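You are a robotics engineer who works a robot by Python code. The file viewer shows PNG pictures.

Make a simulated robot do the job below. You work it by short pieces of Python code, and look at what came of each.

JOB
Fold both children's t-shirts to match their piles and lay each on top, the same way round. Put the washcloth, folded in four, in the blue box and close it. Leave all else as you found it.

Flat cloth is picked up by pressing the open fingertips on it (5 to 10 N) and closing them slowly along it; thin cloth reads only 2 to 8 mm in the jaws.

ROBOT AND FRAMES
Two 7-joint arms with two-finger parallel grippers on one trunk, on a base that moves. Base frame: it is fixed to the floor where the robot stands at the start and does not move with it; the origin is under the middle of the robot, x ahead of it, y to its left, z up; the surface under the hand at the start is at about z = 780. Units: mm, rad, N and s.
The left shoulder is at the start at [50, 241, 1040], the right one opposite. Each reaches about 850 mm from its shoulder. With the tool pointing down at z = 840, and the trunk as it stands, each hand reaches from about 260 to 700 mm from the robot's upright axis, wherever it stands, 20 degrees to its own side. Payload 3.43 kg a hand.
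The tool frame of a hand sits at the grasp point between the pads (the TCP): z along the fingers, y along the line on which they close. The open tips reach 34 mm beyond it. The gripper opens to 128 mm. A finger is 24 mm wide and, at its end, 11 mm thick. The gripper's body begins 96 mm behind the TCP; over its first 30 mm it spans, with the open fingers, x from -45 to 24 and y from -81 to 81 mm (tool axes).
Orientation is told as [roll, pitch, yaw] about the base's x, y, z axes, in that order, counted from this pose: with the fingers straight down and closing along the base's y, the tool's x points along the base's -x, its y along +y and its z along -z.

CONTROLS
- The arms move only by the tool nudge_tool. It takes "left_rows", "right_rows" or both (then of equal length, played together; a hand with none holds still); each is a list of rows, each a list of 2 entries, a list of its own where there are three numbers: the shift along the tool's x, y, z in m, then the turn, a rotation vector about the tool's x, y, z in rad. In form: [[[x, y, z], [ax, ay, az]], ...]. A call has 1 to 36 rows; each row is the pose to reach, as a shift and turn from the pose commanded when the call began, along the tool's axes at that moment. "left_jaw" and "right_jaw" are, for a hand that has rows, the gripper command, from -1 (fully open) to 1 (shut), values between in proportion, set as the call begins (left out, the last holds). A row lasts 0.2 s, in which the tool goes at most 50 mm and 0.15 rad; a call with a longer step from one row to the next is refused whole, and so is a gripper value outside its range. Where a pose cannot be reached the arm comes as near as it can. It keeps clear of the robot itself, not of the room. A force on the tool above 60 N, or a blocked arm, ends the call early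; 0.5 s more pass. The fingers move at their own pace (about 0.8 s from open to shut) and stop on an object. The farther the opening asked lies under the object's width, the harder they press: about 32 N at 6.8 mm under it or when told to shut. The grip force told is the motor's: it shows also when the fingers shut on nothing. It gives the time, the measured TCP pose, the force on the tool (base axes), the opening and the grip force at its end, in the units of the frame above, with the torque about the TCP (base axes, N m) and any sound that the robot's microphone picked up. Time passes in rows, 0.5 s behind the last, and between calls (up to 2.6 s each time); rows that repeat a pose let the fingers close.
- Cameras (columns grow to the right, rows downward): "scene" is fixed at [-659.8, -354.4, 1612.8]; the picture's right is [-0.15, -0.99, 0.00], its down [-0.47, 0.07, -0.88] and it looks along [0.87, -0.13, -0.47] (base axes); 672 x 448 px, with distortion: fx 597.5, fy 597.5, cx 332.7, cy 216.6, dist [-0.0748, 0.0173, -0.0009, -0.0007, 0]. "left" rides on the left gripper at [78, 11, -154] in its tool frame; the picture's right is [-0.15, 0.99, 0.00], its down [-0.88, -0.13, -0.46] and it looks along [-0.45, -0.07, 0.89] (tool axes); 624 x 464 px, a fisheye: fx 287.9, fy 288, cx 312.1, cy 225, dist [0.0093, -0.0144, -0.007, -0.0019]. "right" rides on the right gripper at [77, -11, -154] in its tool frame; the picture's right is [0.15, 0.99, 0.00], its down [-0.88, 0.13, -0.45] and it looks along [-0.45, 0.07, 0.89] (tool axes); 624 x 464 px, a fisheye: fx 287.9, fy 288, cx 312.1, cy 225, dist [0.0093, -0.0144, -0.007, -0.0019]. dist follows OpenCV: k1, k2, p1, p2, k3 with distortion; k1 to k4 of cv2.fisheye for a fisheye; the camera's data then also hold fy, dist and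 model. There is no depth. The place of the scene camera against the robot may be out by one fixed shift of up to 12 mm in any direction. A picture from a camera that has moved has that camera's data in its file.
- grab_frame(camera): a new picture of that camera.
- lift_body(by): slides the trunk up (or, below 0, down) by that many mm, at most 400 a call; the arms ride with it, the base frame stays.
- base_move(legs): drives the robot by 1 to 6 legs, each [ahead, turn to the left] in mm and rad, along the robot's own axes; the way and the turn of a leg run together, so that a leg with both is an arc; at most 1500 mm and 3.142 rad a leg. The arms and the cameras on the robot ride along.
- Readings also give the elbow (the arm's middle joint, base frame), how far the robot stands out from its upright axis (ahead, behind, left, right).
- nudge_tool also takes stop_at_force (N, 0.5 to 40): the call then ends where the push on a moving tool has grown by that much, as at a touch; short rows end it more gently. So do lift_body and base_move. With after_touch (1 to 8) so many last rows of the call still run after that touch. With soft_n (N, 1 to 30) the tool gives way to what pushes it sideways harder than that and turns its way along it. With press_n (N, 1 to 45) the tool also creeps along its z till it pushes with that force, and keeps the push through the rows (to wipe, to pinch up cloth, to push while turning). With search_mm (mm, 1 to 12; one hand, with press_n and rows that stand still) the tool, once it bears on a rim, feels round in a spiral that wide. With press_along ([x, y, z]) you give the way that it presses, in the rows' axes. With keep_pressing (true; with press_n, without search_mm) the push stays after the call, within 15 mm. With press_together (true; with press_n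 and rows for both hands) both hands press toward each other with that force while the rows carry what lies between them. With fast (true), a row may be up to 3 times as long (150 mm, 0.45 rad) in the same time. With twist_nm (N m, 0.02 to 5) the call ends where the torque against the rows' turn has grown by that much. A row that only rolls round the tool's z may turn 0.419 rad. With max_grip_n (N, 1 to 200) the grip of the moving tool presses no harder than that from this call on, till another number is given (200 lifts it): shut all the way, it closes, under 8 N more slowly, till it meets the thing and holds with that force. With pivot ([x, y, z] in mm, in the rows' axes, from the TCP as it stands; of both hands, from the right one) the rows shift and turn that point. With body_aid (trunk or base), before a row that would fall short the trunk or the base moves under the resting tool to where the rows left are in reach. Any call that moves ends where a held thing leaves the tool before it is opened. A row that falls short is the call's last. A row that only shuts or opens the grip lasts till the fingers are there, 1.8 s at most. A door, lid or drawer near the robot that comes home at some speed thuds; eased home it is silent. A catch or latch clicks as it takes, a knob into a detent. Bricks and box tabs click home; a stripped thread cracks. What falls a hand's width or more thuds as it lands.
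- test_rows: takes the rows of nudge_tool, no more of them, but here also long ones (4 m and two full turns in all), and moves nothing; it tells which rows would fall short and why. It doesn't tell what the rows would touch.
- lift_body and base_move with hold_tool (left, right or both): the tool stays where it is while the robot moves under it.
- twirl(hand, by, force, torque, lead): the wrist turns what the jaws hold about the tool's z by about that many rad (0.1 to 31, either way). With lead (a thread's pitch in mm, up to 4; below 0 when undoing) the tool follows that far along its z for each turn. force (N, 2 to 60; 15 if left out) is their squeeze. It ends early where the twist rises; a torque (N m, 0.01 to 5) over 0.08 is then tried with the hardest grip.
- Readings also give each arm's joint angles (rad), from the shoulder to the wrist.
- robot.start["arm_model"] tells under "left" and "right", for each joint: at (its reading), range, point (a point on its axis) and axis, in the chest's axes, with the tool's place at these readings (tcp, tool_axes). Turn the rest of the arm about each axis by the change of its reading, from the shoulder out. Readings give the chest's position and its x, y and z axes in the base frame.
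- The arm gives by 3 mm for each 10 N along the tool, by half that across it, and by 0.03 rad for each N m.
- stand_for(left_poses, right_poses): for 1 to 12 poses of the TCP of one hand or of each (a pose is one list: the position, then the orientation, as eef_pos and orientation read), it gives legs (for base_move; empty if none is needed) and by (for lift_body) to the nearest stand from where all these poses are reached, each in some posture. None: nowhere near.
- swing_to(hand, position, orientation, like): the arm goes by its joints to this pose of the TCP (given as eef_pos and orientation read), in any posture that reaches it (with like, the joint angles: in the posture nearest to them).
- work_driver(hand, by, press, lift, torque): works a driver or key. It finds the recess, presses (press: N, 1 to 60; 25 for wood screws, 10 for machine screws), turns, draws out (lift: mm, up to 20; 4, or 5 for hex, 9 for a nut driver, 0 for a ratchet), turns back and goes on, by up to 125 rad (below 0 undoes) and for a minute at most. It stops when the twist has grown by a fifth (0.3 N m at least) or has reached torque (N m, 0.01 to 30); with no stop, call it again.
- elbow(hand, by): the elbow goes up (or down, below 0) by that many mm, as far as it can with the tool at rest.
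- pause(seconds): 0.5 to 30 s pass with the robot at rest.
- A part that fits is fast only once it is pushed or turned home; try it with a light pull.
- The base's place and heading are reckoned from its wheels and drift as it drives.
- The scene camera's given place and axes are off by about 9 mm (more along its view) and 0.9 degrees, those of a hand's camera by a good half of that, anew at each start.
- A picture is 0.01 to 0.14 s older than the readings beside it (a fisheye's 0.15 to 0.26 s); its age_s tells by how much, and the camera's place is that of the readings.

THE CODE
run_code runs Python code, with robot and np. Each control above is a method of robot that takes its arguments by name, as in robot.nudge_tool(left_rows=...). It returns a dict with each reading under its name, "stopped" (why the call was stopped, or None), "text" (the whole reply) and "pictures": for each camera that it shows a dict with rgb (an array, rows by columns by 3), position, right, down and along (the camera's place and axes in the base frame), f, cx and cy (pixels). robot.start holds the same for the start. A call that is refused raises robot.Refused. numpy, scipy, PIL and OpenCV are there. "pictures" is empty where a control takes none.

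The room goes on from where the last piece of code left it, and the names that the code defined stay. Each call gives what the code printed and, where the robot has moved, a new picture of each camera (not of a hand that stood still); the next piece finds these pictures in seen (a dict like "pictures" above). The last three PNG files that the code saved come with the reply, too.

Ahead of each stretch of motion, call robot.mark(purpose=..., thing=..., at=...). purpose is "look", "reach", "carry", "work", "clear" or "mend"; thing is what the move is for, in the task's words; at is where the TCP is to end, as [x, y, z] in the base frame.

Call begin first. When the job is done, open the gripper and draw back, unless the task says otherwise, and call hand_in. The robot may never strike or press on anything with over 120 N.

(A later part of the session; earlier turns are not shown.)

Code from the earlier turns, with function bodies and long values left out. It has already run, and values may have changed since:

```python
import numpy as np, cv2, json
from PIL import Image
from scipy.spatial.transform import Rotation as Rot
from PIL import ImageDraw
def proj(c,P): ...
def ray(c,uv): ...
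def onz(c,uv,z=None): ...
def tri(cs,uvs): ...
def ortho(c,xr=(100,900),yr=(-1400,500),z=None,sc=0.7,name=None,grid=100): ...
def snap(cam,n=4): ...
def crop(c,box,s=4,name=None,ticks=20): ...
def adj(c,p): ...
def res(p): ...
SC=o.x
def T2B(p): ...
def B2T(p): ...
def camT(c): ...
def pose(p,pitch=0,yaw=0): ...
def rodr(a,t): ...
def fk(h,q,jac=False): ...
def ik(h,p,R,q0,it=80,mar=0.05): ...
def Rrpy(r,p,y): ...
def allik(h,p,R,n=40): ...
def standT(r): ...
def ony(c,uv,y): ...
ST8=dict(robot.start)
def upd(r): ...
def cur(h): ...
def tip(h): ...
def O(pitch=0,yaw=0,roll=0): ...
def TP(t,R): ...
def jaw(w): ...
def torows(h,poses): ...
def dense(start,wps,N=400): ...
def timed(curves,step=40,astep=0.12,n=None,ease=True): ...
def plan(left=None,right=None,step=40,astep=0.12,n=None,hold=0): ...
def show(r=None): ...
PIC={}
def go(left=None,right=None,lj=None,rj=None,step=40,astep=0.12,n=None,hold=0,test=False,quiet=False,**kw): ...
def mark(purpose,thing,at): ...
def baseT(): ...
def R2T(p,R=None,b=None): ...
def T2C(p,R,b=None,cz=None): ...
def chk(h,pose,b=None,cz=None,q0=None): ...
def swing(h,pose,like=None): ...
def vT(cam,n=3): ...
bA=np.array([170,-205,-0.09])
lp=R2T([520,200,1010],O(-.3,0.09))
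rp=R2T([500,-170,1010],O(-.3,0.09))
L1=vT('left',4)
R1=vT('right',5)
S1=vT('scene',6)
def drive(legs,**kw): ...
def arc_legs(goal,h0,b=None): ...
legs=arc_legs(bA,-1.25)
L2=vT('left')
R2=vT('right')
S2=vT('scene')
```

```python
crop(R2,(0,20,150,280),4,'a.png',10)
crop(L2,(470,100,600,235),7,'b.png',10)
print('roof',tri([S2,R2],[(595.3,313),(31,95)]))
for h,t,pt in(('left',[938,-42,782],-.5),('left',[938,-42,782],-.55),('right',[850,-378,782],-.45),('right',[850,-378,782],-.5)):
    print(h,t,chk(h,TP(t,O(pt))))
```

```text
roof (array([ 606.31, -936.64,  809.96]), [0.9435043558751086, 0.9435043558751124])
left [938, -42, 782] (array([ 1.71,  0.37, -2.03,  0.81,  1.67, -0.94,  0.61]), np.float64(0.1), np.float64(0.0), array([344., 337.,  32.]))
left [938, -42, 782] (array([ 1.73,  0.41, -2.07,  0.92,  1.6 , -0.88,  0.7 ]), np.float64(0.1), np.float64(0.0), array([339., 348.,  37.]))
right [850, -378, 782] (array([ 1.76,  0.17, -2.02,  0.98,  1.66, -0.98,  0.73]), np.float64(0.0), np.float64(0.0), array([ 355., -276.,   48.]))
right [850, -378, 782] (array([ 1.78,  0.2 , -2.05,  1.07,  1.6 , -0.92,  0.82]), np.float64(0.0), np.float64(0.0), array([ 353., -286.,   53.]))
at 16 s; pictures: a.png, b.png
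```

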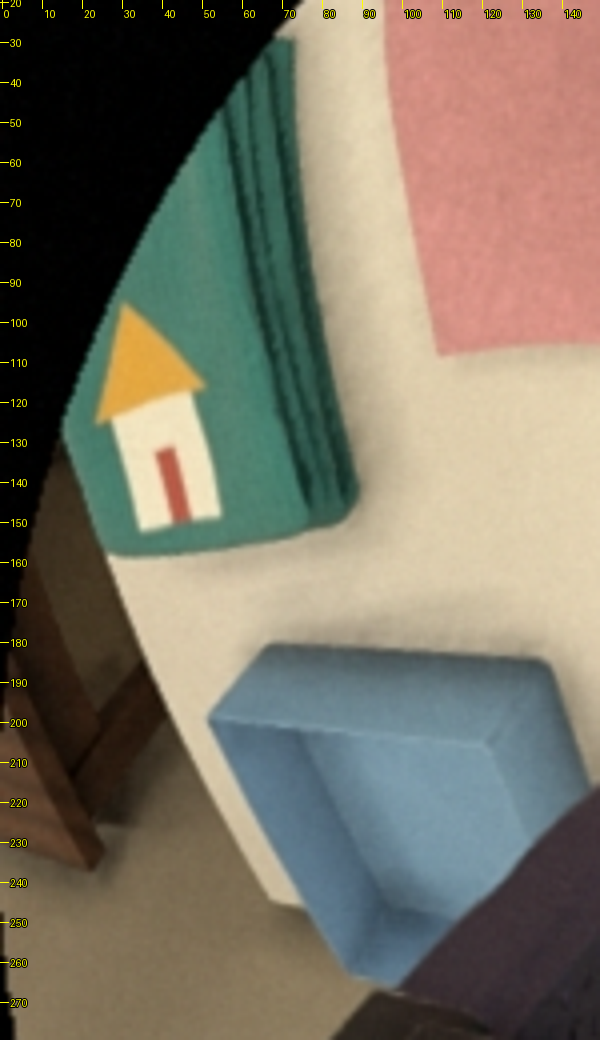

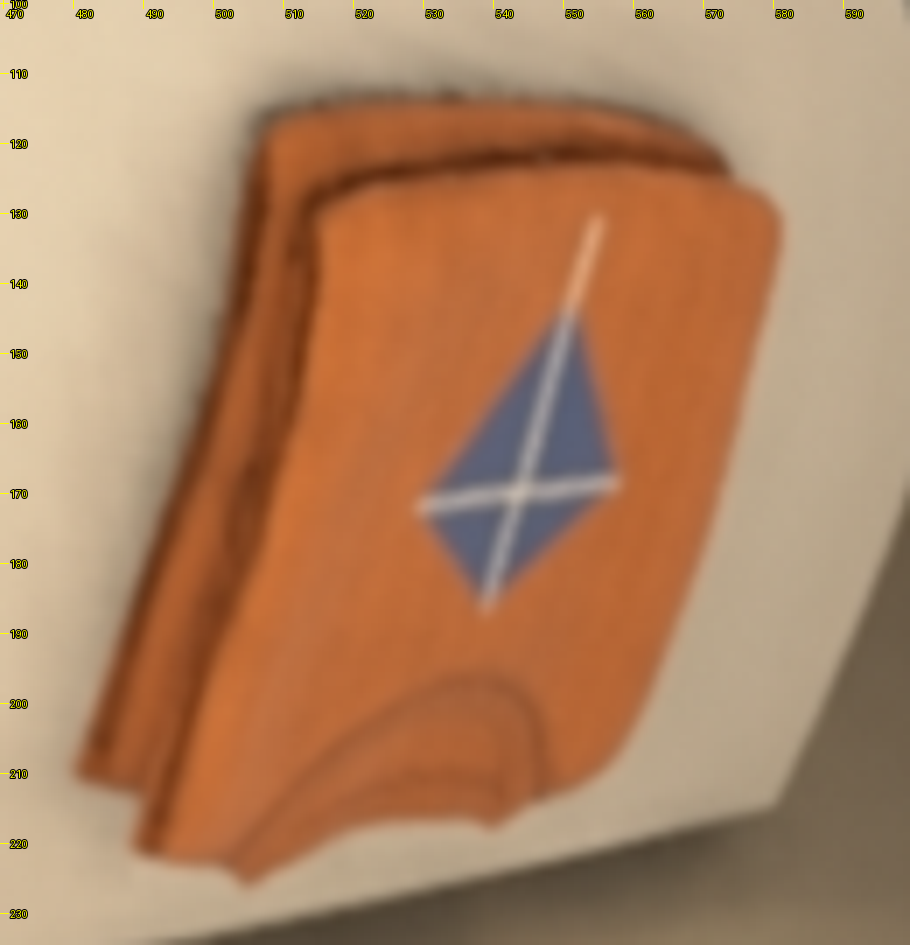

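```python
gl=[938,-42,802];gr=[858,-372,802]
mark('reach','green t-shirt',TP(gl,O(-.5))[0])
go(left=[TP([900,-47,875],O(-.47)),TP(gl,O(-.5))],right=[TP([825,-380,875],O(-.47)),TP(gr,O(-.5))],lj=40,rj=40)
```

```text
> left joints allow a turn about the tool's z of: [3.491, -2.443]
  > right joints allow a turn about the tool's z of: [2.094, -3.665]
left tip [937.8 -41.8 801.7] rpy [-0.  -0.5  0. ] w 40.2 g 0.0 F [-1.3  0.8  2.1] q [ 1.7   0.38 -1.91  0.81  1.59 -1.02  0.6 ]
right tip [ 858.7 -371.7  802. ] rpy [ 0.  -0.5 -0. ] w 39.8 g 0.0 F [-1.1  0.6 -1.3] q [ 1.73  0.2  -1.9   1.01  1.52 -1.03  0.78]
base [ 159. -216.] -0.111 chest z 1039.3 t 18.0
at 18 s; pictures: scene, right, left
```

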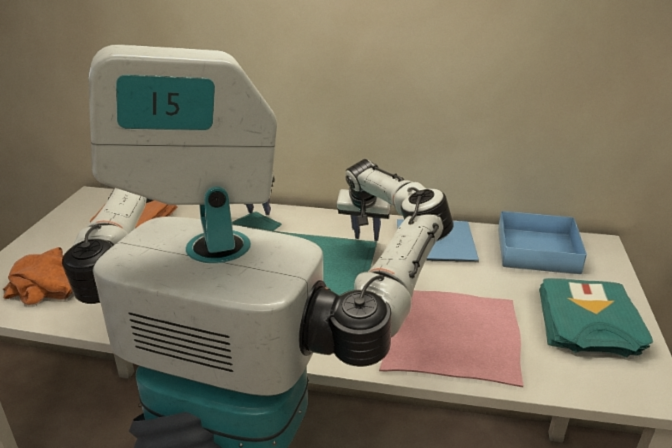

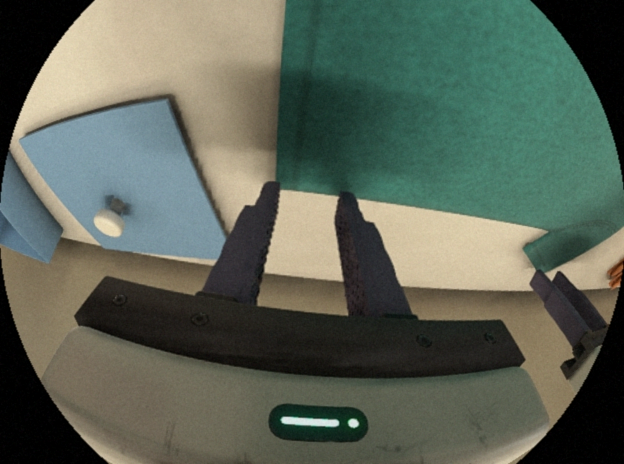

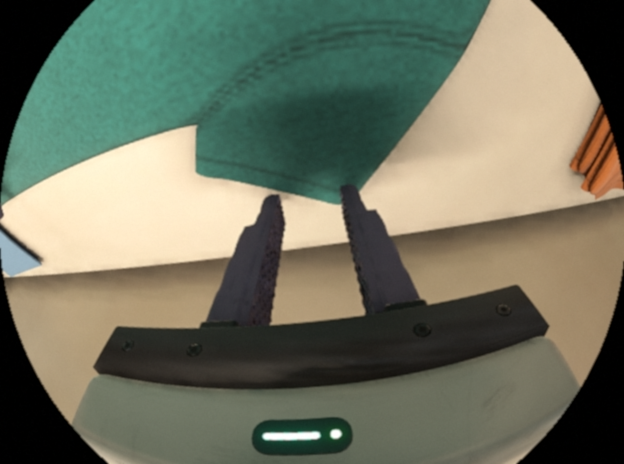

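```python
def fingers(h,zt=None):
    p,R=cur(h);w=ST8[h+'_grip_width'];out=[]
    for s in(-1,1):
        out.append(np.array([p+R@np.array([x,s*(w/2+y),34]) for x,y in((-9,0),(9,0),(9,11),(-9,11),(-9,0))]))
    return out
def look(h,half=110,sc=3.0,z=None,name=None,c=None,ctr=None,grid=50):
    c=vT(h,2) if c is None else c;t=tip(h) if ctr is None else ctr
    xr=(t[0]-half,t[0]+half);yr=(t[1]-half,t[1]+half)
    I=ortho(c,xr=xr,yr=yr,sc=sc,z=z,grid=grid);D=ImageDraw.Draw(I)
    for F in fingers(h): D.line([((yr[1]-q[1])*sc,(xr[1]-q[0])*sc) for q in F],fill=(255,0,0),width=1)
    if name:I.save(name)
    return I
def side(*Is,name='a.png'):
    W=sum(i.width for i in Is);H=max(i.height for i in Is);J=Image.new('RGB',(W,H));x=0
    for i in Is:J.paste(i,(x,0));x+=i.width
    J.save(name)
L3=vT('left');R3=vT('right')
side(look('left',c=L3,z=782),look('right',c=R3,z=782))
Is=[]
for h,c in(('left',L3),('right',R3)):
    I=crop(c,(240,160,390,240),4,ticks=10);D=ImageDraw.Draw(I)
    for F in fingers(h): D.line([tuple((q-[240,160]+.5)*4) for q in proj(c,F)],fill=(255,0,0))
    Is.append(I)
side(*Is,name='b.png')
```

```text
at 18 s; pictures: a.png, b.png
```

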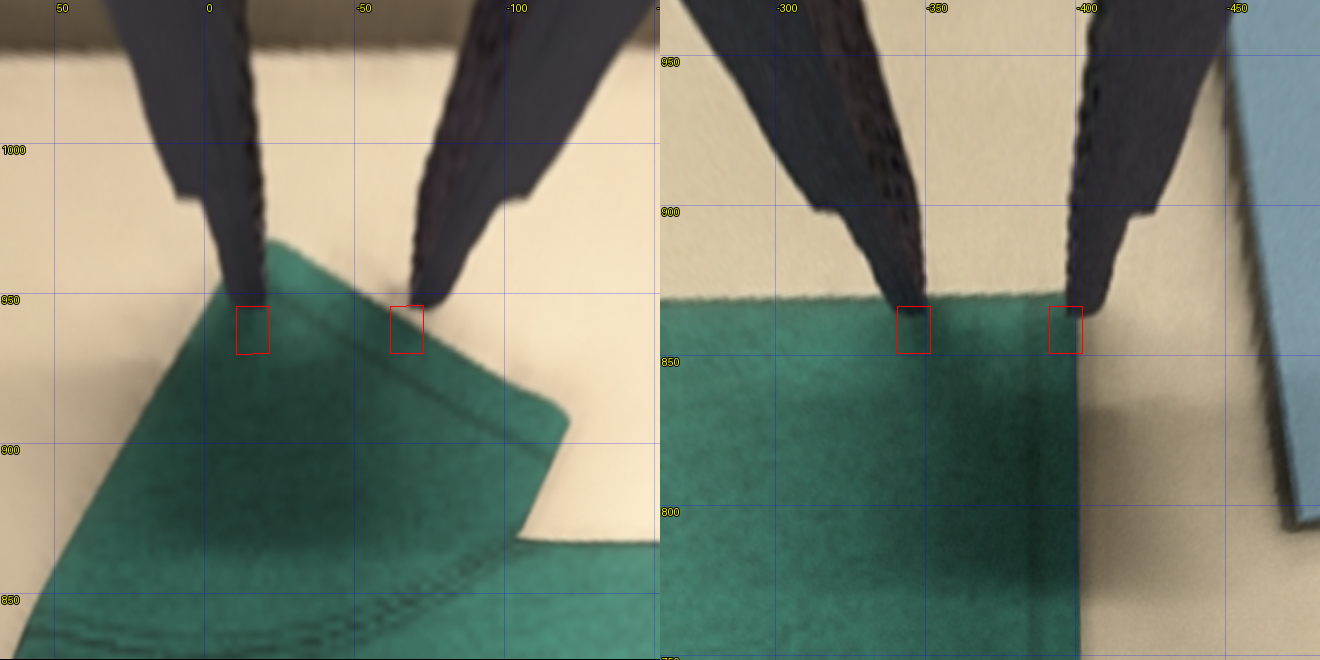

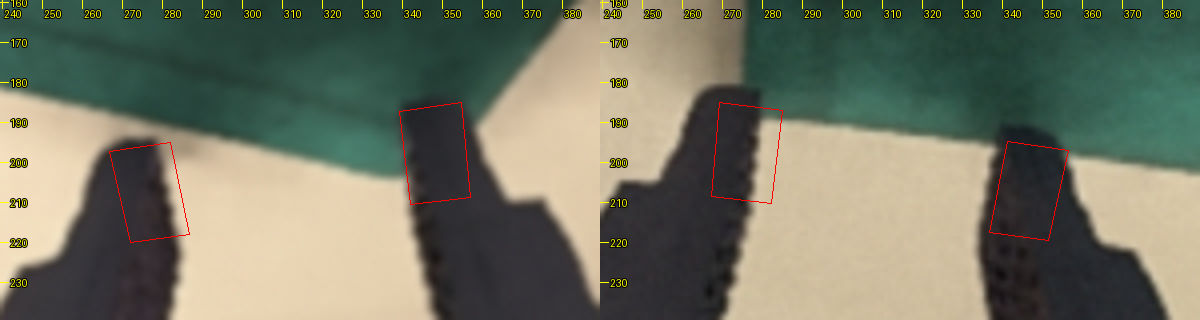

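```python
HC={'left':(1.5,-1.0),'right':(4.5,0.0)}   # pixels to add to what is seen
def fixc(cam,c):
    if cam=='scene': return adj(c,SC)
    du,dv=HC[cam];return adj(c,np.concatenate([(c['down']*du-c['right']*dv)/c['f'],np.zeros(3)]))
def vT(cam,n=3): return camT(fixc(cam,snap(cam,n)))
def down(h): return (cur(h)[1].T@np.array([0,0,-1.])).tolist()
mark('reach','green t-shirt',TP([931,-42,788],O(-.5))[0])
r=go(left=[TP([931,-42,794],O(-.5))],right=[TP([856,-364,794],O(-.5))],n=2,hold=5,press_n=7,press_along=down('left'))
```

```text
> left joints allow a turn about the tool's z of: [3.665, -2.269]
  > right joints allow a turn about the tool's z of: [2.094, -3.84]
left tip [931.1 -41.7 788.9] rpy [ 0.   -0.51 -0.01] w 40.2 g 0.1 F [-0.2 -0.2  1.7] q [ 1.69  0.42 -1.93  0.89  1.55 -0.99  0.65]
right tip [ 856.3 -364.5  787.1] rpy [-0.01 -0.51  0.  ] w 39.8 g 0.0 F [-0.9  0.1  6.7] q [ 1.71  0.2  -1.92  1.04  1.47 -1.    0.84]
base [ 159. -216.] -0.111 chest z 1039.3 t 19.9
at 20 s; pictures: scene, right, left
```

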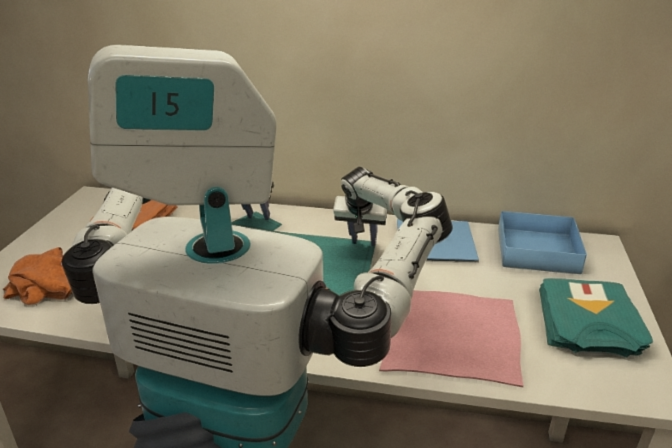

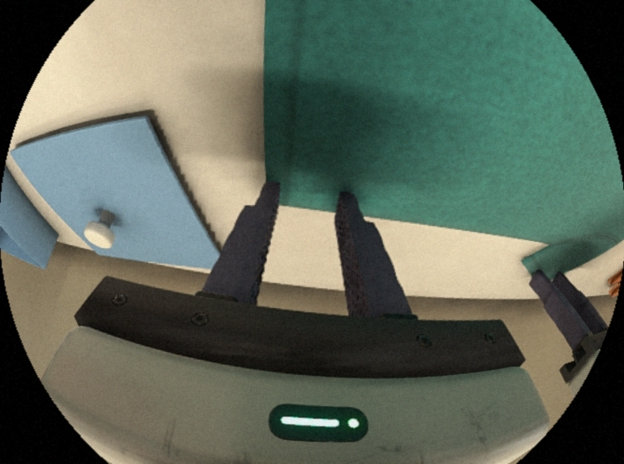

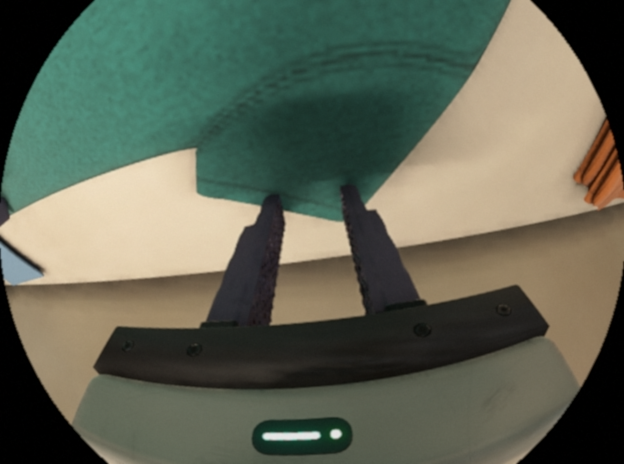

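```python
Z0=[[0,0,0],[0,0,0]]
def act(**kw):
    r=upd(robot.nudge_tool(**kw))
    for k,c in r['pictures'].items(): PIC[k]=c
    show(r);return r
r=act(left_rows=[Z0]*4,press_n=8,press_along=down('left'))
```

```text
> left joints allow a turn about the tool's z of: [3.665, -2.269]
left tip [931.2 -41.6 786.8] rpy [ 0.   -0.51 -0.01] w 40.2 g 0.0 F [ 0.2 -0.2  6.7] q [ 1.69  0.42 -1.93  0.9   1.54 -0.98  0.66]
right tip [ 856.2 -364.5  787.1] rpy [-0.01 -0.51  0.  ] w 39.8 g 0.1 F [-0.3  0.1  6.1] q [ 1.71  0.2  -1.92  1.04  1.47 -1.    0.84]
base [ 159. -216.] -0.111 chest z 1039.3 t 20.8
at 21 s; pictures: scene
```

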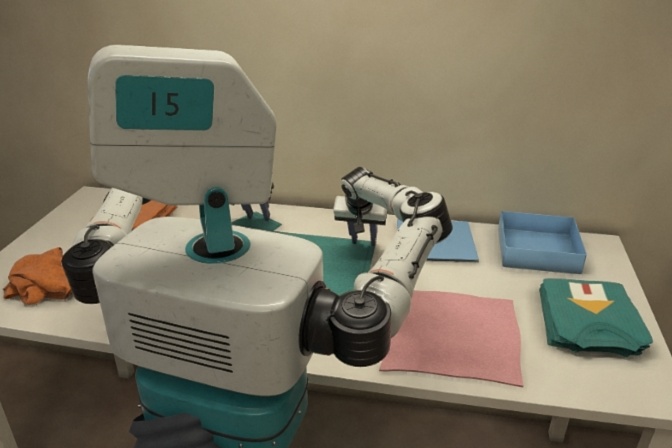

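```python
def srows(h,d,fr):
    R=cur(h)[1];return [[(R.T@np.array(d,float)*f/1000).tolist(),[0,0,0]] for f in fr]
fr=[.25,.6,.9,1,1,1]
mark('work','green t-shirt',cur('left')[0]+[0,-16,0])
r=act(left_rows=srows('left',[0,-16,0],fr),right_rows=srows('right',[0,16,0],fr),left_jaw=1,right_jaw=1,max_grip_n=30,press_n=7,press_along=down('left'))
```

```text
> left joints allow a turn about the tool's z of: [3.665, -2.269]
  > right joints allow a turn about the tool's z of: [2.094, -3.84]
left tip [931.4 -58.  786.8] rpy [-0.01 -0.51  0.  ] w 3.9 g 10.1 F [-1.2  0.8  7.4] q [ 1.68  0.38 -1.92  0.87  1.54 -0.99  0.68]
right tip [ 856.2 -348.2  787. ] rpy [-0.01 -0.51  0.  ] w 3.9 g 9.3 F [ 0.2 -1.4  7.1] q [ 1.7   0.15 -1.91  1.02  1.46 -1.01  0.85]
base [ 159. -216.] -0.111 chest z 1039.3 t 22.7
at 23 s; pictures: scene, right, left
```

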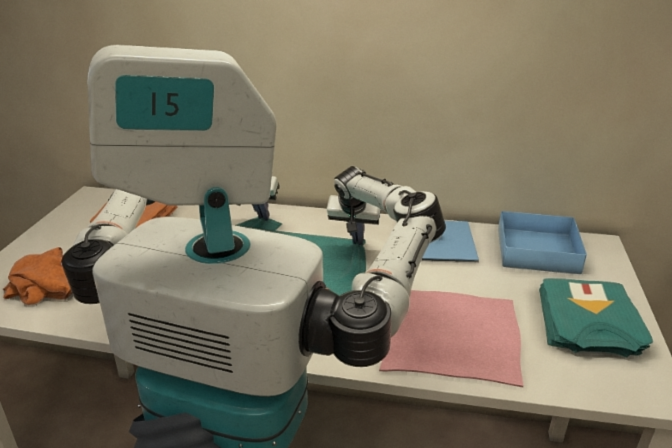

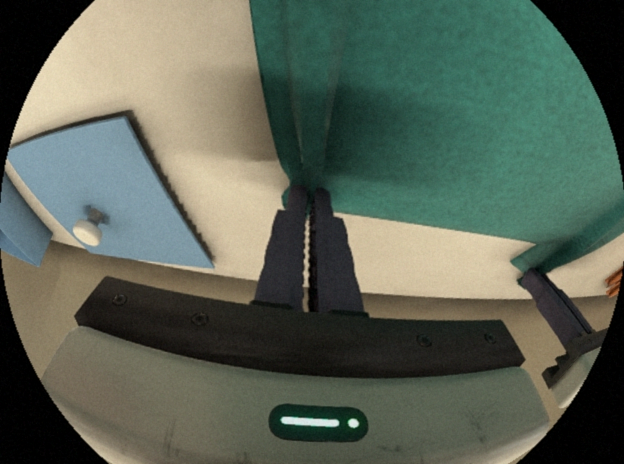

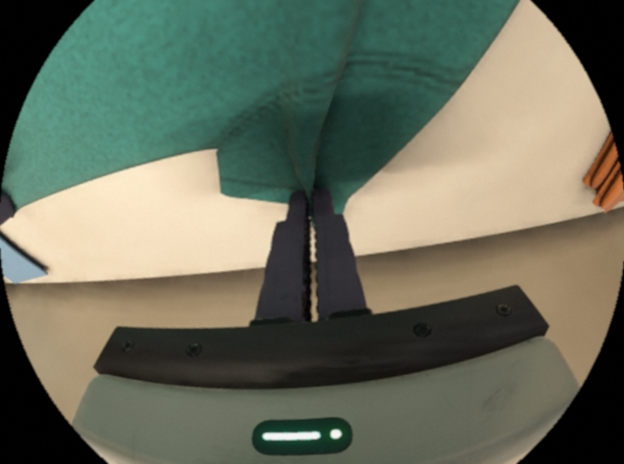

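```python
def foldpath(h,axis,c,hf,ths,rot,zend=6,lat=0):
    "fingertip arc about the line (coordinate axis = c); rot(f) gives the orientation"
    t=tip(h);r=t[axis]-c;W=[]
    for th in ths:
        a=np.radians(th);p=t.copy();p[axis]=c+r*np.cos(a);p[2]=t[2]+hf*abs(r)*np.sin(a)+zend*th/180;p[1-axis]+=lat*th/180
        W.append(TP(p,rot(th/180)))
    return W
ths=[20,45,70,95,120,150]
WL=foldpath('left',0,783,.72,ths,lambda f:O(-.51-.25*f));WR=foldpath('right',0,783,.8,ths,lambda f:O(-.51-.35*f))
go(left=WL,right=WR,step=22,test=True)
mark('work','green t-shirt',WL[-1][0])
r=go(left=WL,right=WR,step=22)
```

```text
18 rows: every row is in reach
  > left joints allow a turn about the tool's z of: [4.887, -1.396]
  > right joints allow a turn about the tool's z of: [2.793, -5.061]
left tip [654.2 -56.7 841.4] rpy [ 0.01 -0.71 -0.01] w 3.9 g 10.2 F [-0.  -0.9  1.4] q [ 2.05  0.92 -2.05  2.42  0.96 -1.34  1.71]
right tip [ 719.  -348.9  816.7] rpy [ 0.   -0.79 -0.  ] w 3.5 g 8.9 F [ 0.7 -0.1  0.5] q [ 1.88  0.48 -2.02  2.    0.84 -1.13  1.69]
base [ 159. -216.] -0.111 chest z 1039.4 t 26.8
at 27 s; pictures: scene, right, left
```

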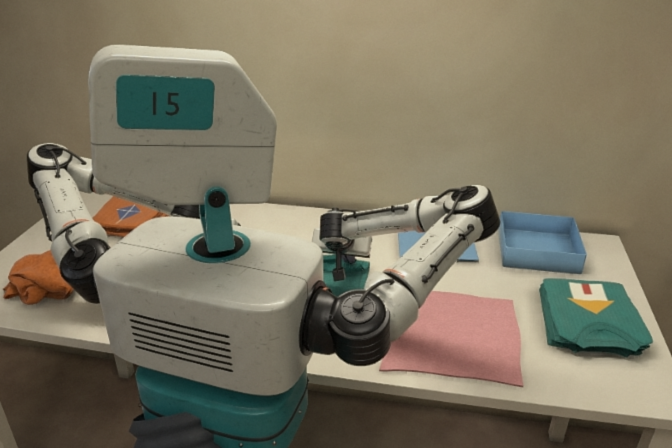

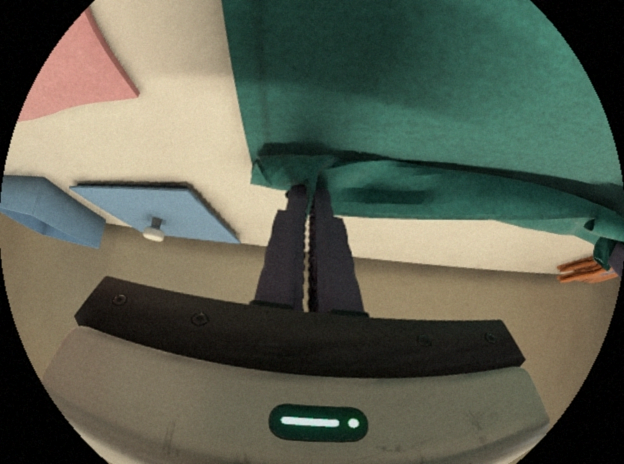

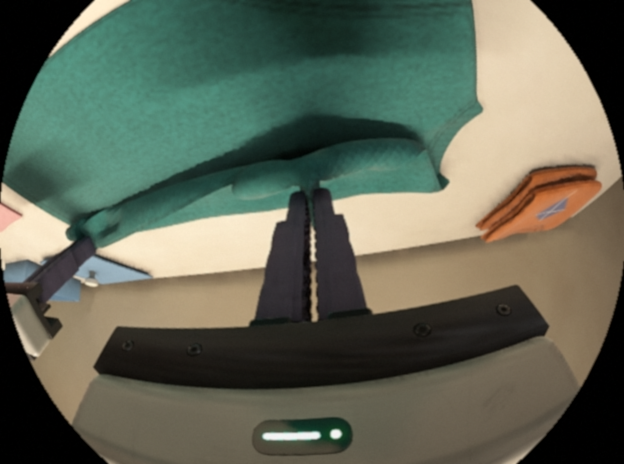

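```python
L4=vT('left');R4=vT('right')
ortho(L4,xr=(480,900),yr=(-480,160),sc=2,z=785,name='a.png',grid=50);ortho(R4,xr=(480,900),yr=(-480,160),sc=2,z=785,name='b.png',grid=50)
side(crop(L4,(200,100,470,240),4).resize((810,420)),crop(R4,(230,120,420,240),4).resize((665,420)),name='c.png')
```

```text
at 27 s; pictures: a.png, b.png, c.png
```

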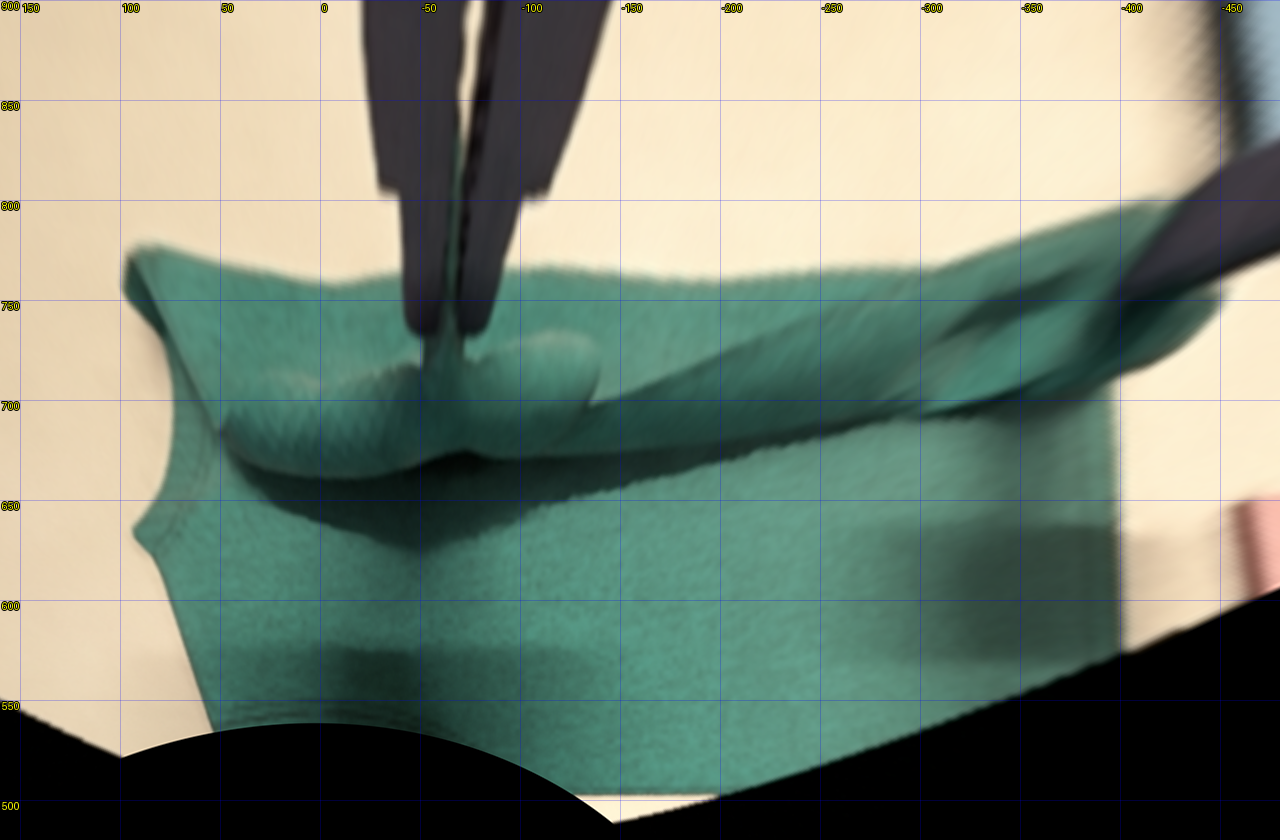

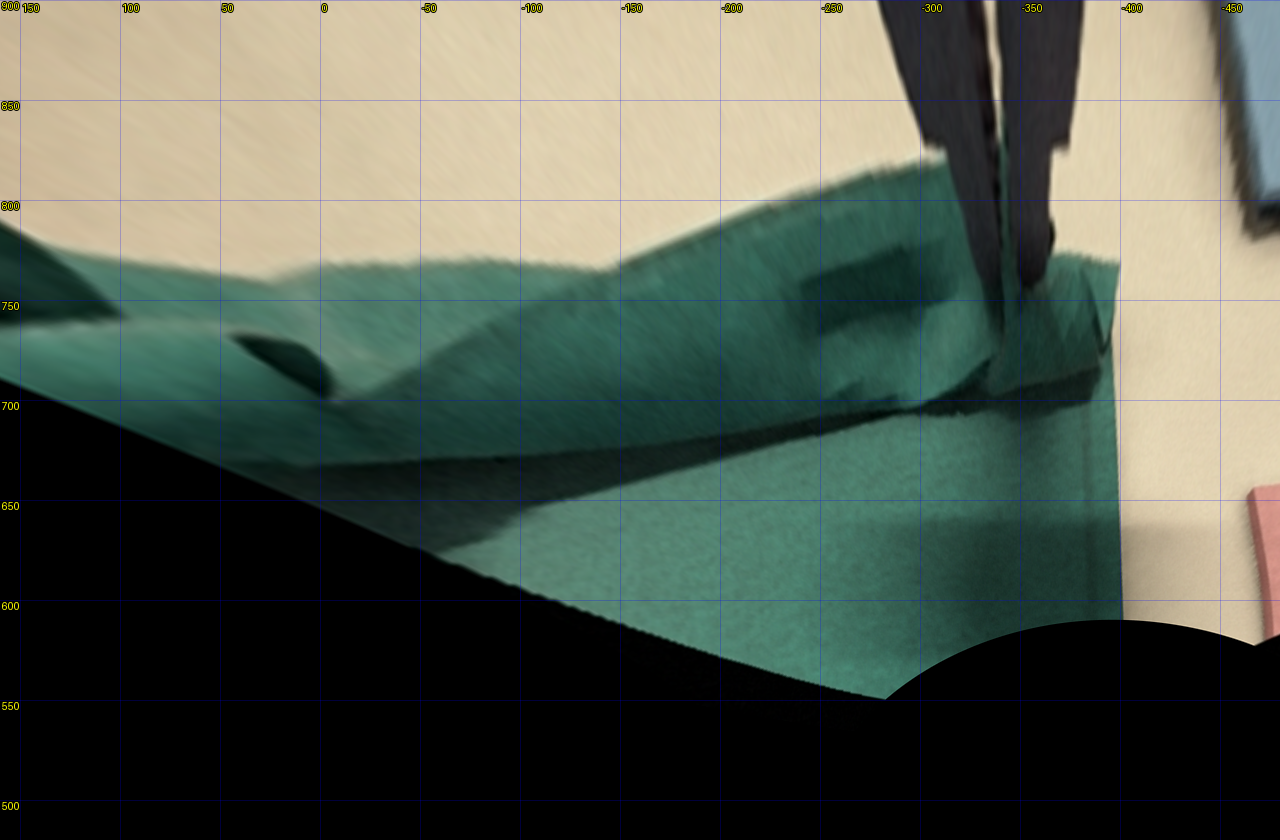

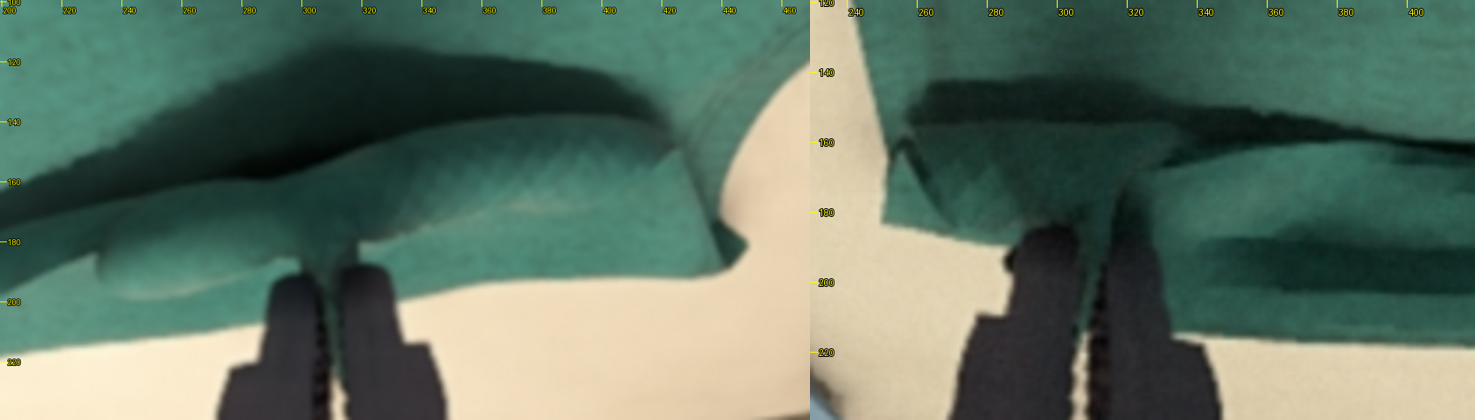

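```python
def W2(v,L): return [TP([u,v,z],O(p)) for u,z,p in L]
WL=W2(-57,[(700,888,-.68),(765,916,-.62),(818,893,-.6)])
WR=W2(-349,[(742,835,-.76),(778,846,-.7),(812,830,-.68)])
WL2=W2(-57,[(755,872,-.68),(705,838,-.74),(674,816,-.76)])
WR2=W2(-349,[(785,826,-.78),(764,818,-.84),(748,812,-.88)])
mark('mend','green t-shirt',WL2[-1][0])
r=go(left=WL+WL2,right=WR+WR2,step=28)
L4=vT('left');R4=vT('right')
ortho(L4,xr=(480,900),yr=(-480,160),sc=2,z=785,name='a.png',grid=50);ortho(R4,xr=(480,900),yr=(-480,160),sc=2,z=785,name='b.png',grid=50)
```

```text
> left joints allow a turn about the tool's z of: [5.061, -1.396]
  > right joints allow a turn about the tool's z of: [2.793, -5.236]
left tip [674.  -57.3 816.4] rpy [-0.   -0.76  0.01] w 3.9 g 10.0 F [ 0.  -1.8  3. ] q [ 1.95  0.89 -2.1   2.38  0.78 -1.32  1.78]
right tip [ 748.1 -349.1  812.3] rpy [ 0.   -0.88  0.  ] w 3.5 g 9.3 F [-0.4  0.8 -0.9] q [ 1.83  0.45 -2.05  1.94  0.69 -1.1   1.75]
base [ 159. -216.] -0.111 chest z 1039.9 t 30.5
at 31 s; pictures: scene, right, left, a.png, b.png
```

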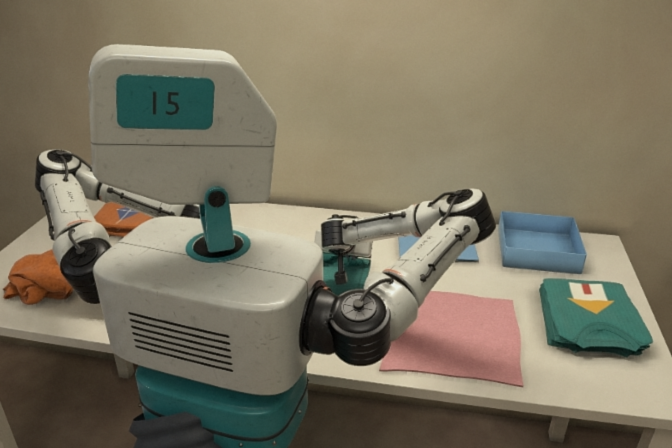

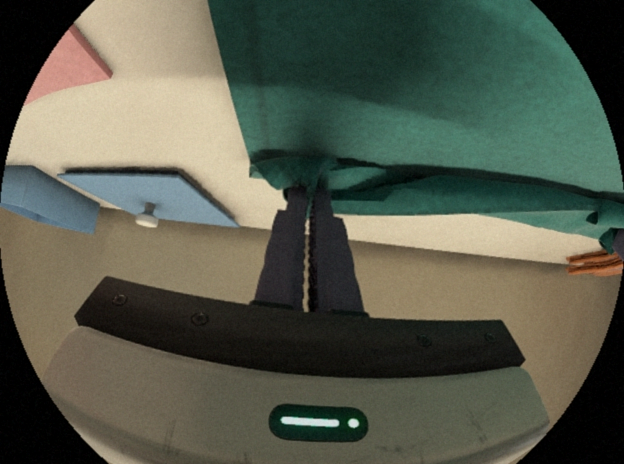

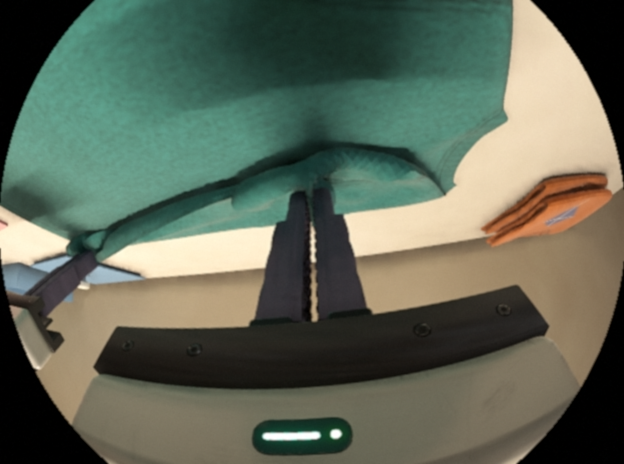

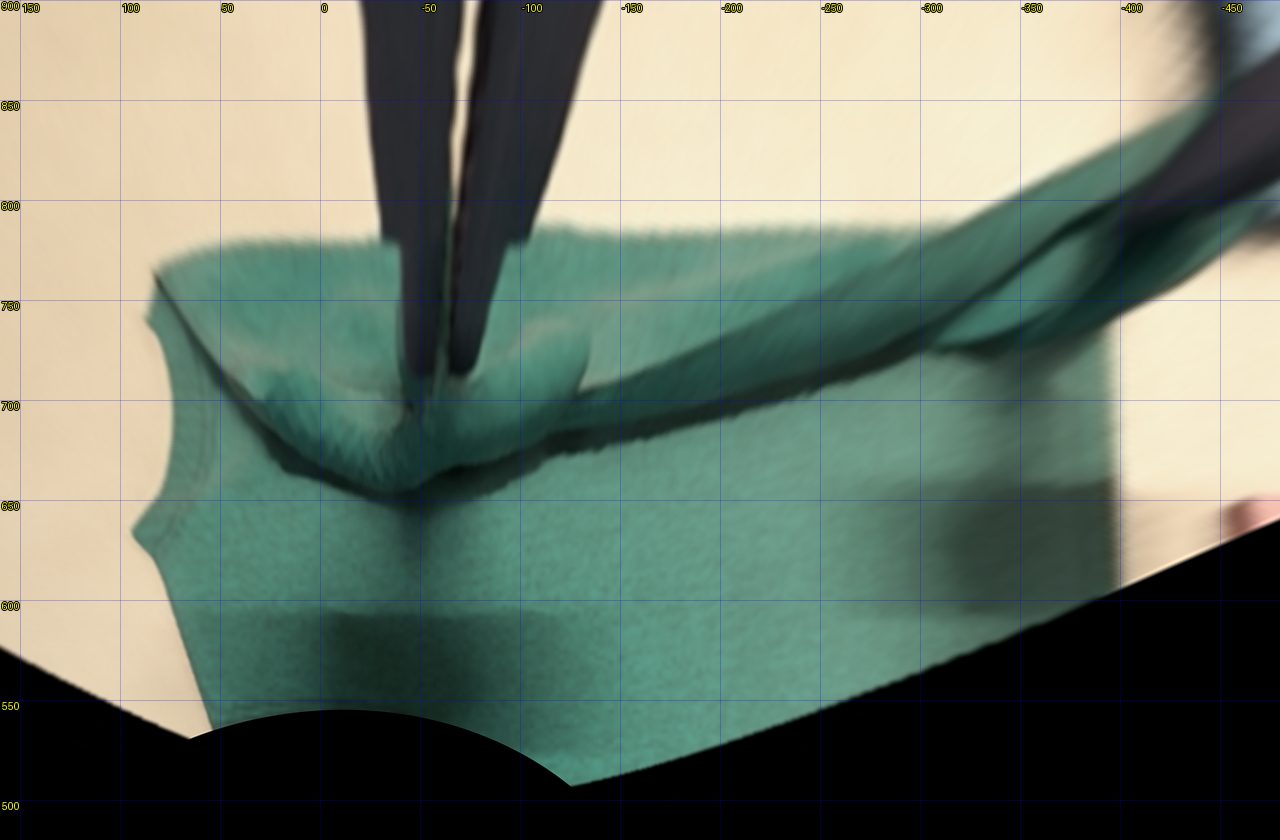

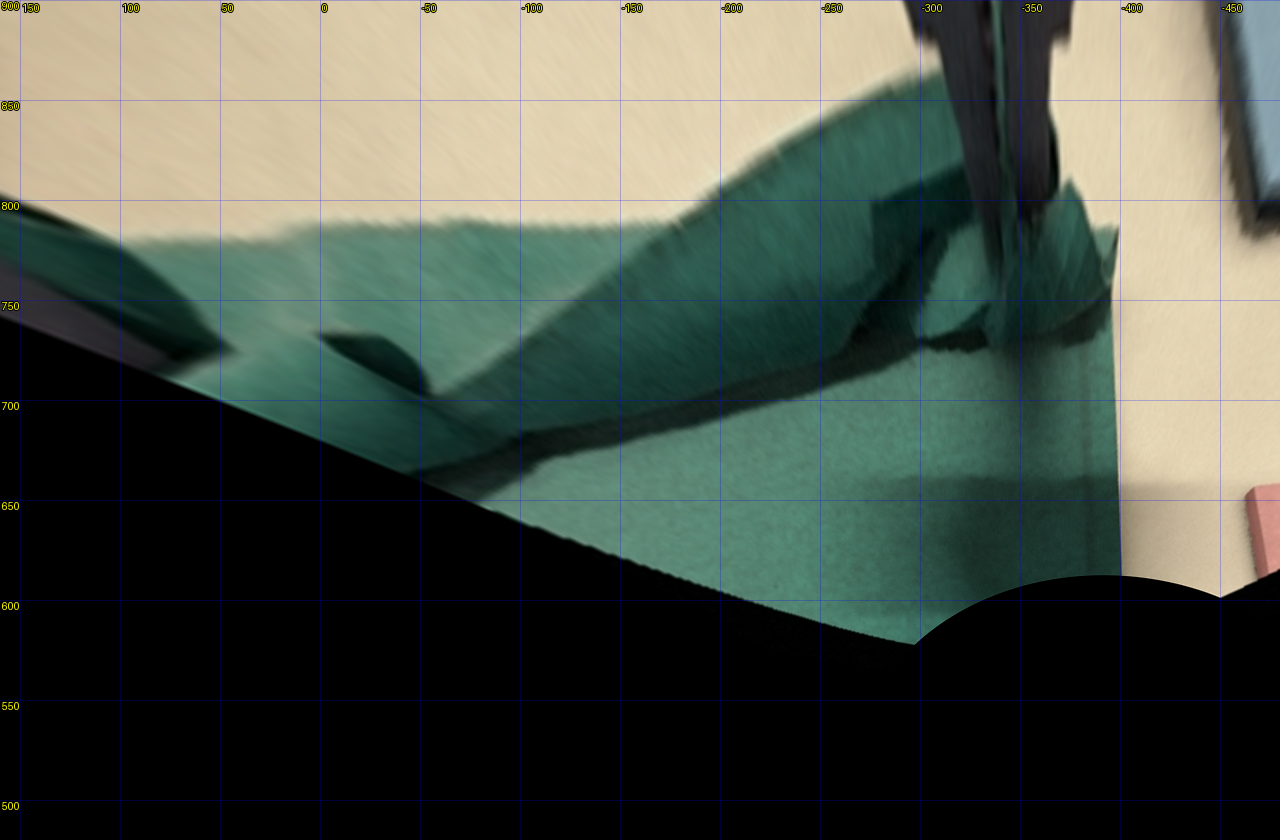

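```python
def Rv(a): return Rot.from_euler('y',a).as_matrix()
def Ru(a): return Rot.from_euler('x',a).as_matrix()
H=np.pi/2
ql=np.array(ST8['left_joint angles']);qr=np.array(ST8['right_joint angles'])
for tl in(.3,.5,.65):
    print(tl,'L start',chk('left',TP([441,-35,786],O(-tl,-H))))
    print(tl,'R start',chk('right',TP([525,-380,786],O(-tl,H))))
for ph in (0,.3,.5):
    print(ph,'L end',chk('left',TP([705,-35,805],Rv(ph)@O(-.3,-H))))
    print(ph,'R end',chk('right',TP([625,-380,805],Rv(ph)@O(-.3,H))))
```

```text
0.3 L start (array([ 1.93,  1.42, -1.93,  2.46,  1.78, -1.27, -0.47]), np.float64(20.9), np.float64(0.054), array([113., 545.,  16.]))
0.3 R start (array([ 1.84,  0.88, -1.87,  2.08,  1.83, -1.15, -0.56]), np.float64(0.0), np.float64(0.0), array([ 257., -468.,   50.]))
0.5 L start (array([ 1.88,  1.66, -1.96,  2.46,  1.85, -1.17, -0.74]), np.float64(13.1), np.float64(0.034), array([ 43., 551., -10.]))
0.5 R start (array([ 1.75,  1.02, -1.84,  2.07,  1.94, -1.04, -0.77]), np.float64(0.0), np.float64(0.0), array([ 226., -496.,   26.]))
0.65 L start (array([ 1.89,  1.81, -2.04,  2.46,  1.92, -1.1 , -0.92]), np.float64(2.9), np.float64(0.007), array([ -1., 546., -27.]))
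0.65 R start (array([ 1.66,  1.11, -1.81,  2.04,  2.06, -0.98, -0.96]), np.float64(0.0), np.float64(0.0), array([ 205., -510.,    9.]))
0 L end (array([ 1.8 ,  0.89, -1.83,  1.51,  1.95, -1.31, -0.9 ]), np.float64(0.0), np.float64(0.0), array([255., 471.,  42.]))
0 R end (array([ 1.78,  0.68, -1.78,  1.65,  1.93, -1.26, -0.78]), np.float64(0.0), np.float64(0.0), array([ 298., -422.,   47.]))
0.3 L end (array([ 1.69,  0.67, -1.77,  1.06,  2.12, -1.63, -1.04]), np.float64(0.0), np.float64(0.0), array([303., 419.,  27.]))
0.3 R end (array([ 1.68,  0.49, -1.72,  1.24,  2.11, -1.57, -0.91]), np.float64(0.0), np.float64(0.0), array([ 331., -370.,   28.]))
0.5 L end (array([ 1.61,  0.45, -1.76,  0.61,  2.17, -1.88, -1.18]), np.float64(0.0), np.float64(0.0), array([337., 359.,   8.]))
0.5 R end (array([ 1.62,  0.33, -1.71,  0.9 ,  2.19, -1.79, -1.  ]), np.float64(0.0), np.float64(0.0), array([ 350., -322.,   11.]))
at 31 s; pictures: none, as the robot has not moved
```

```python
WL=[TP([668,-52,816],O(-.74)),TP([625,-45,822],O(-.6)),TP([560,-30,890],O(-.35,-.5))]
WR=[TP([744,-358,812],O(-.86)),TP([690,-366,816],O(-.72)),TP([610,-385,890],O(-.4,.5))]
a=plan(WL,WR,step=30)
for k in a: a[k]=[Z0,Z0]+a[k]
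print(robot.test_rows(**a)['text'])
mark('clear','green t-shirt',WL[-1][0])
r=act(**a,left_jaw=jaw(30),right_jaw=jaw(30))
L4=vT('left');R4=vT('right')
ortho(L4,xr=(380,900),yr=(-480,160),sc=1.6,z=785,name='a.png',grid=50);ortho(R4,xr=(380,900),yr=(-480,160),sc=1.6,z=785,name='b.png',grid=50)
```

```text
every row is in reach
  > left joints allow a turn about the tool's z of: [3.665, -2.269]
  > right joints allow a turn about the tool's z of: [2.618, -3.665]
left tip [560.2 -30.3 889.9] rpy [ 0.   -0.35 -0.51] w 30.0 g 0.1 F [-0.3  0.1  0.3] q [ 2.3   1.22 -1.92  2.38  1.74 -1.38  0.75]
right tip [ 609.5 -384.3  889.8] rpy [ 0.  -0.4  0.5] w 29.6 g 0.0 F [ 0.2  0.5 -1.6] q [ 2.18  0.79 -1.94  2.06  1.74 -1.12  0.63]
base [ 159. -216.] -0.111 chest z 1039.5 t 34.0
at 34 s; pictures: scene, right, left, a.png, b.png
```

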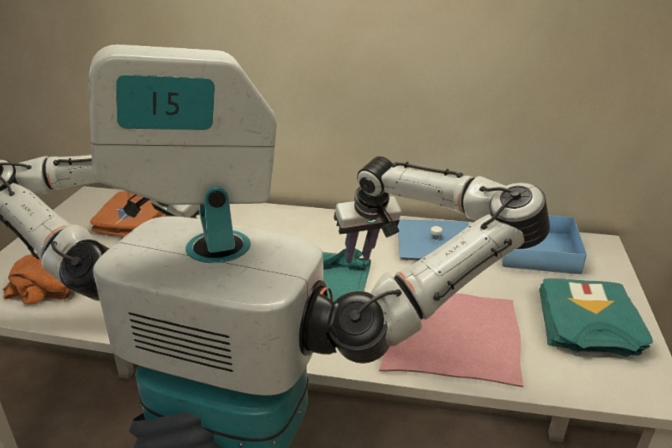

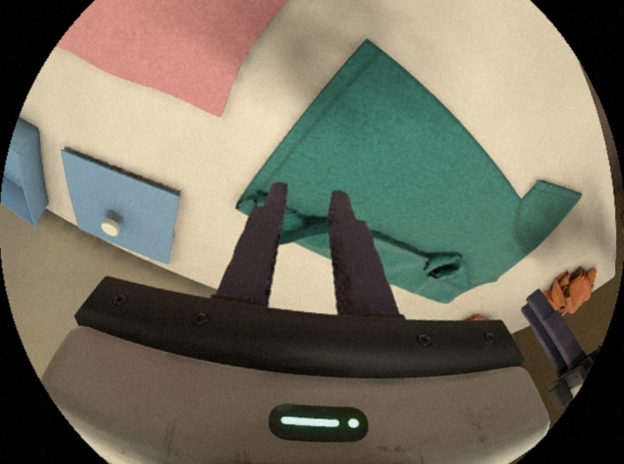

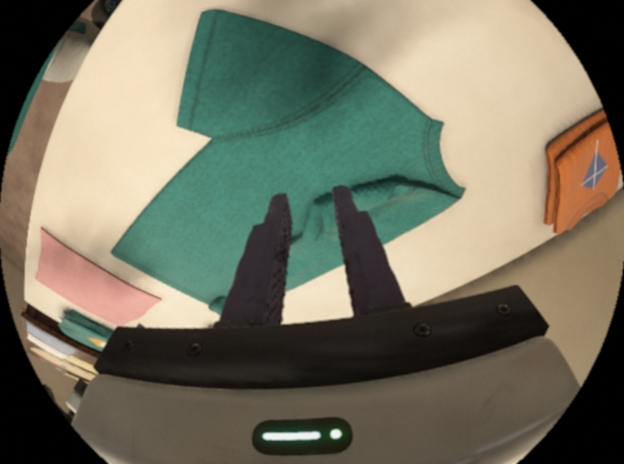

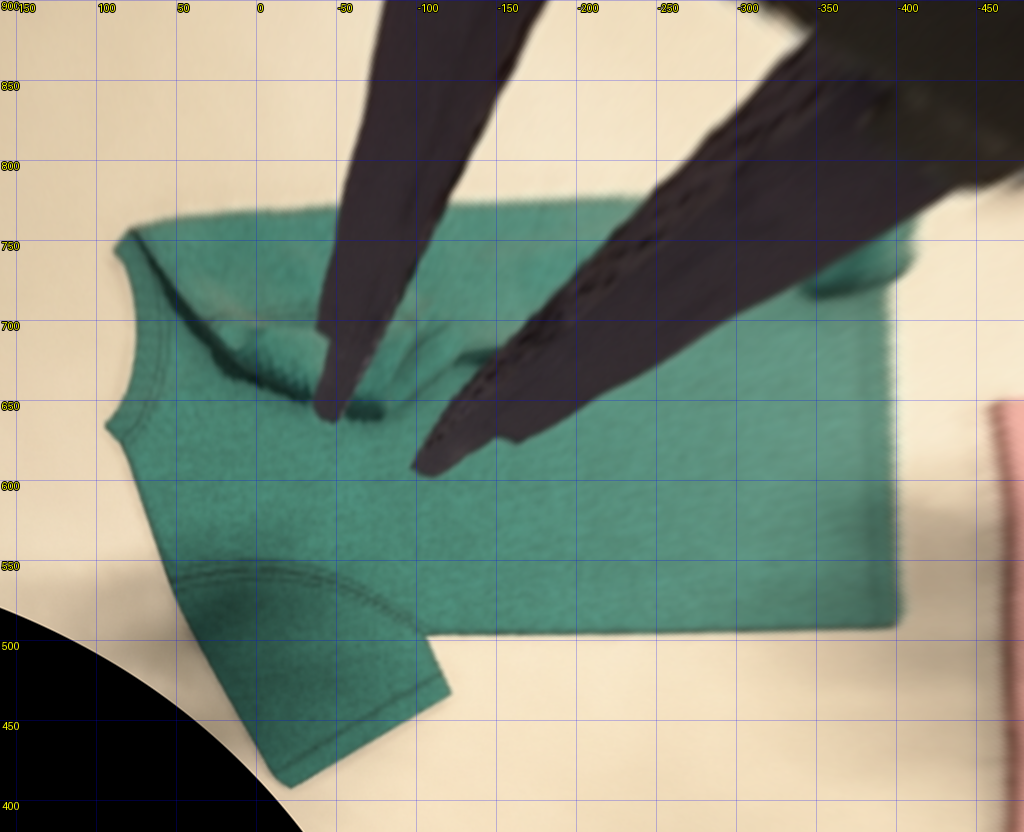

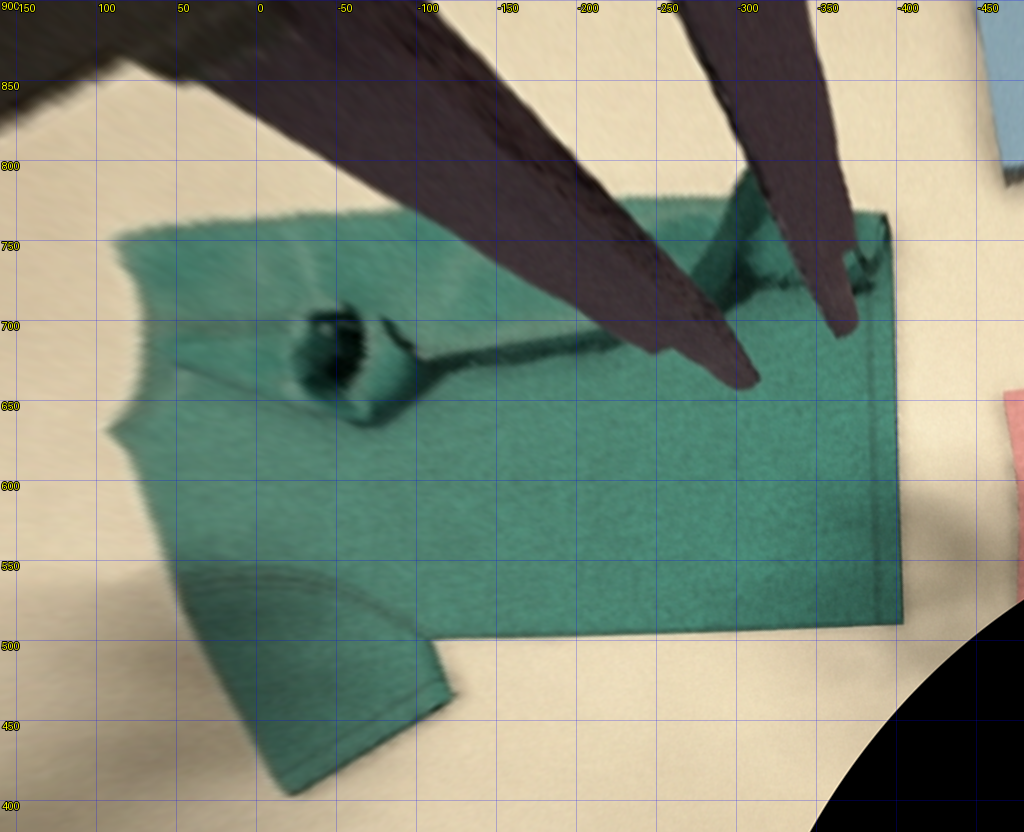

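```python
S4=vT('scene',5)
side(crop(R4,(220,165,380,275),5),crop(R4,(390,225,510,315),6),name='a.png')
side(crop(S4,(310,235,390,300),8),crop(L4,(280,150,480,270),4),name='b.png')
```

```text
at 34 s; pictures: a.png, b.png
```

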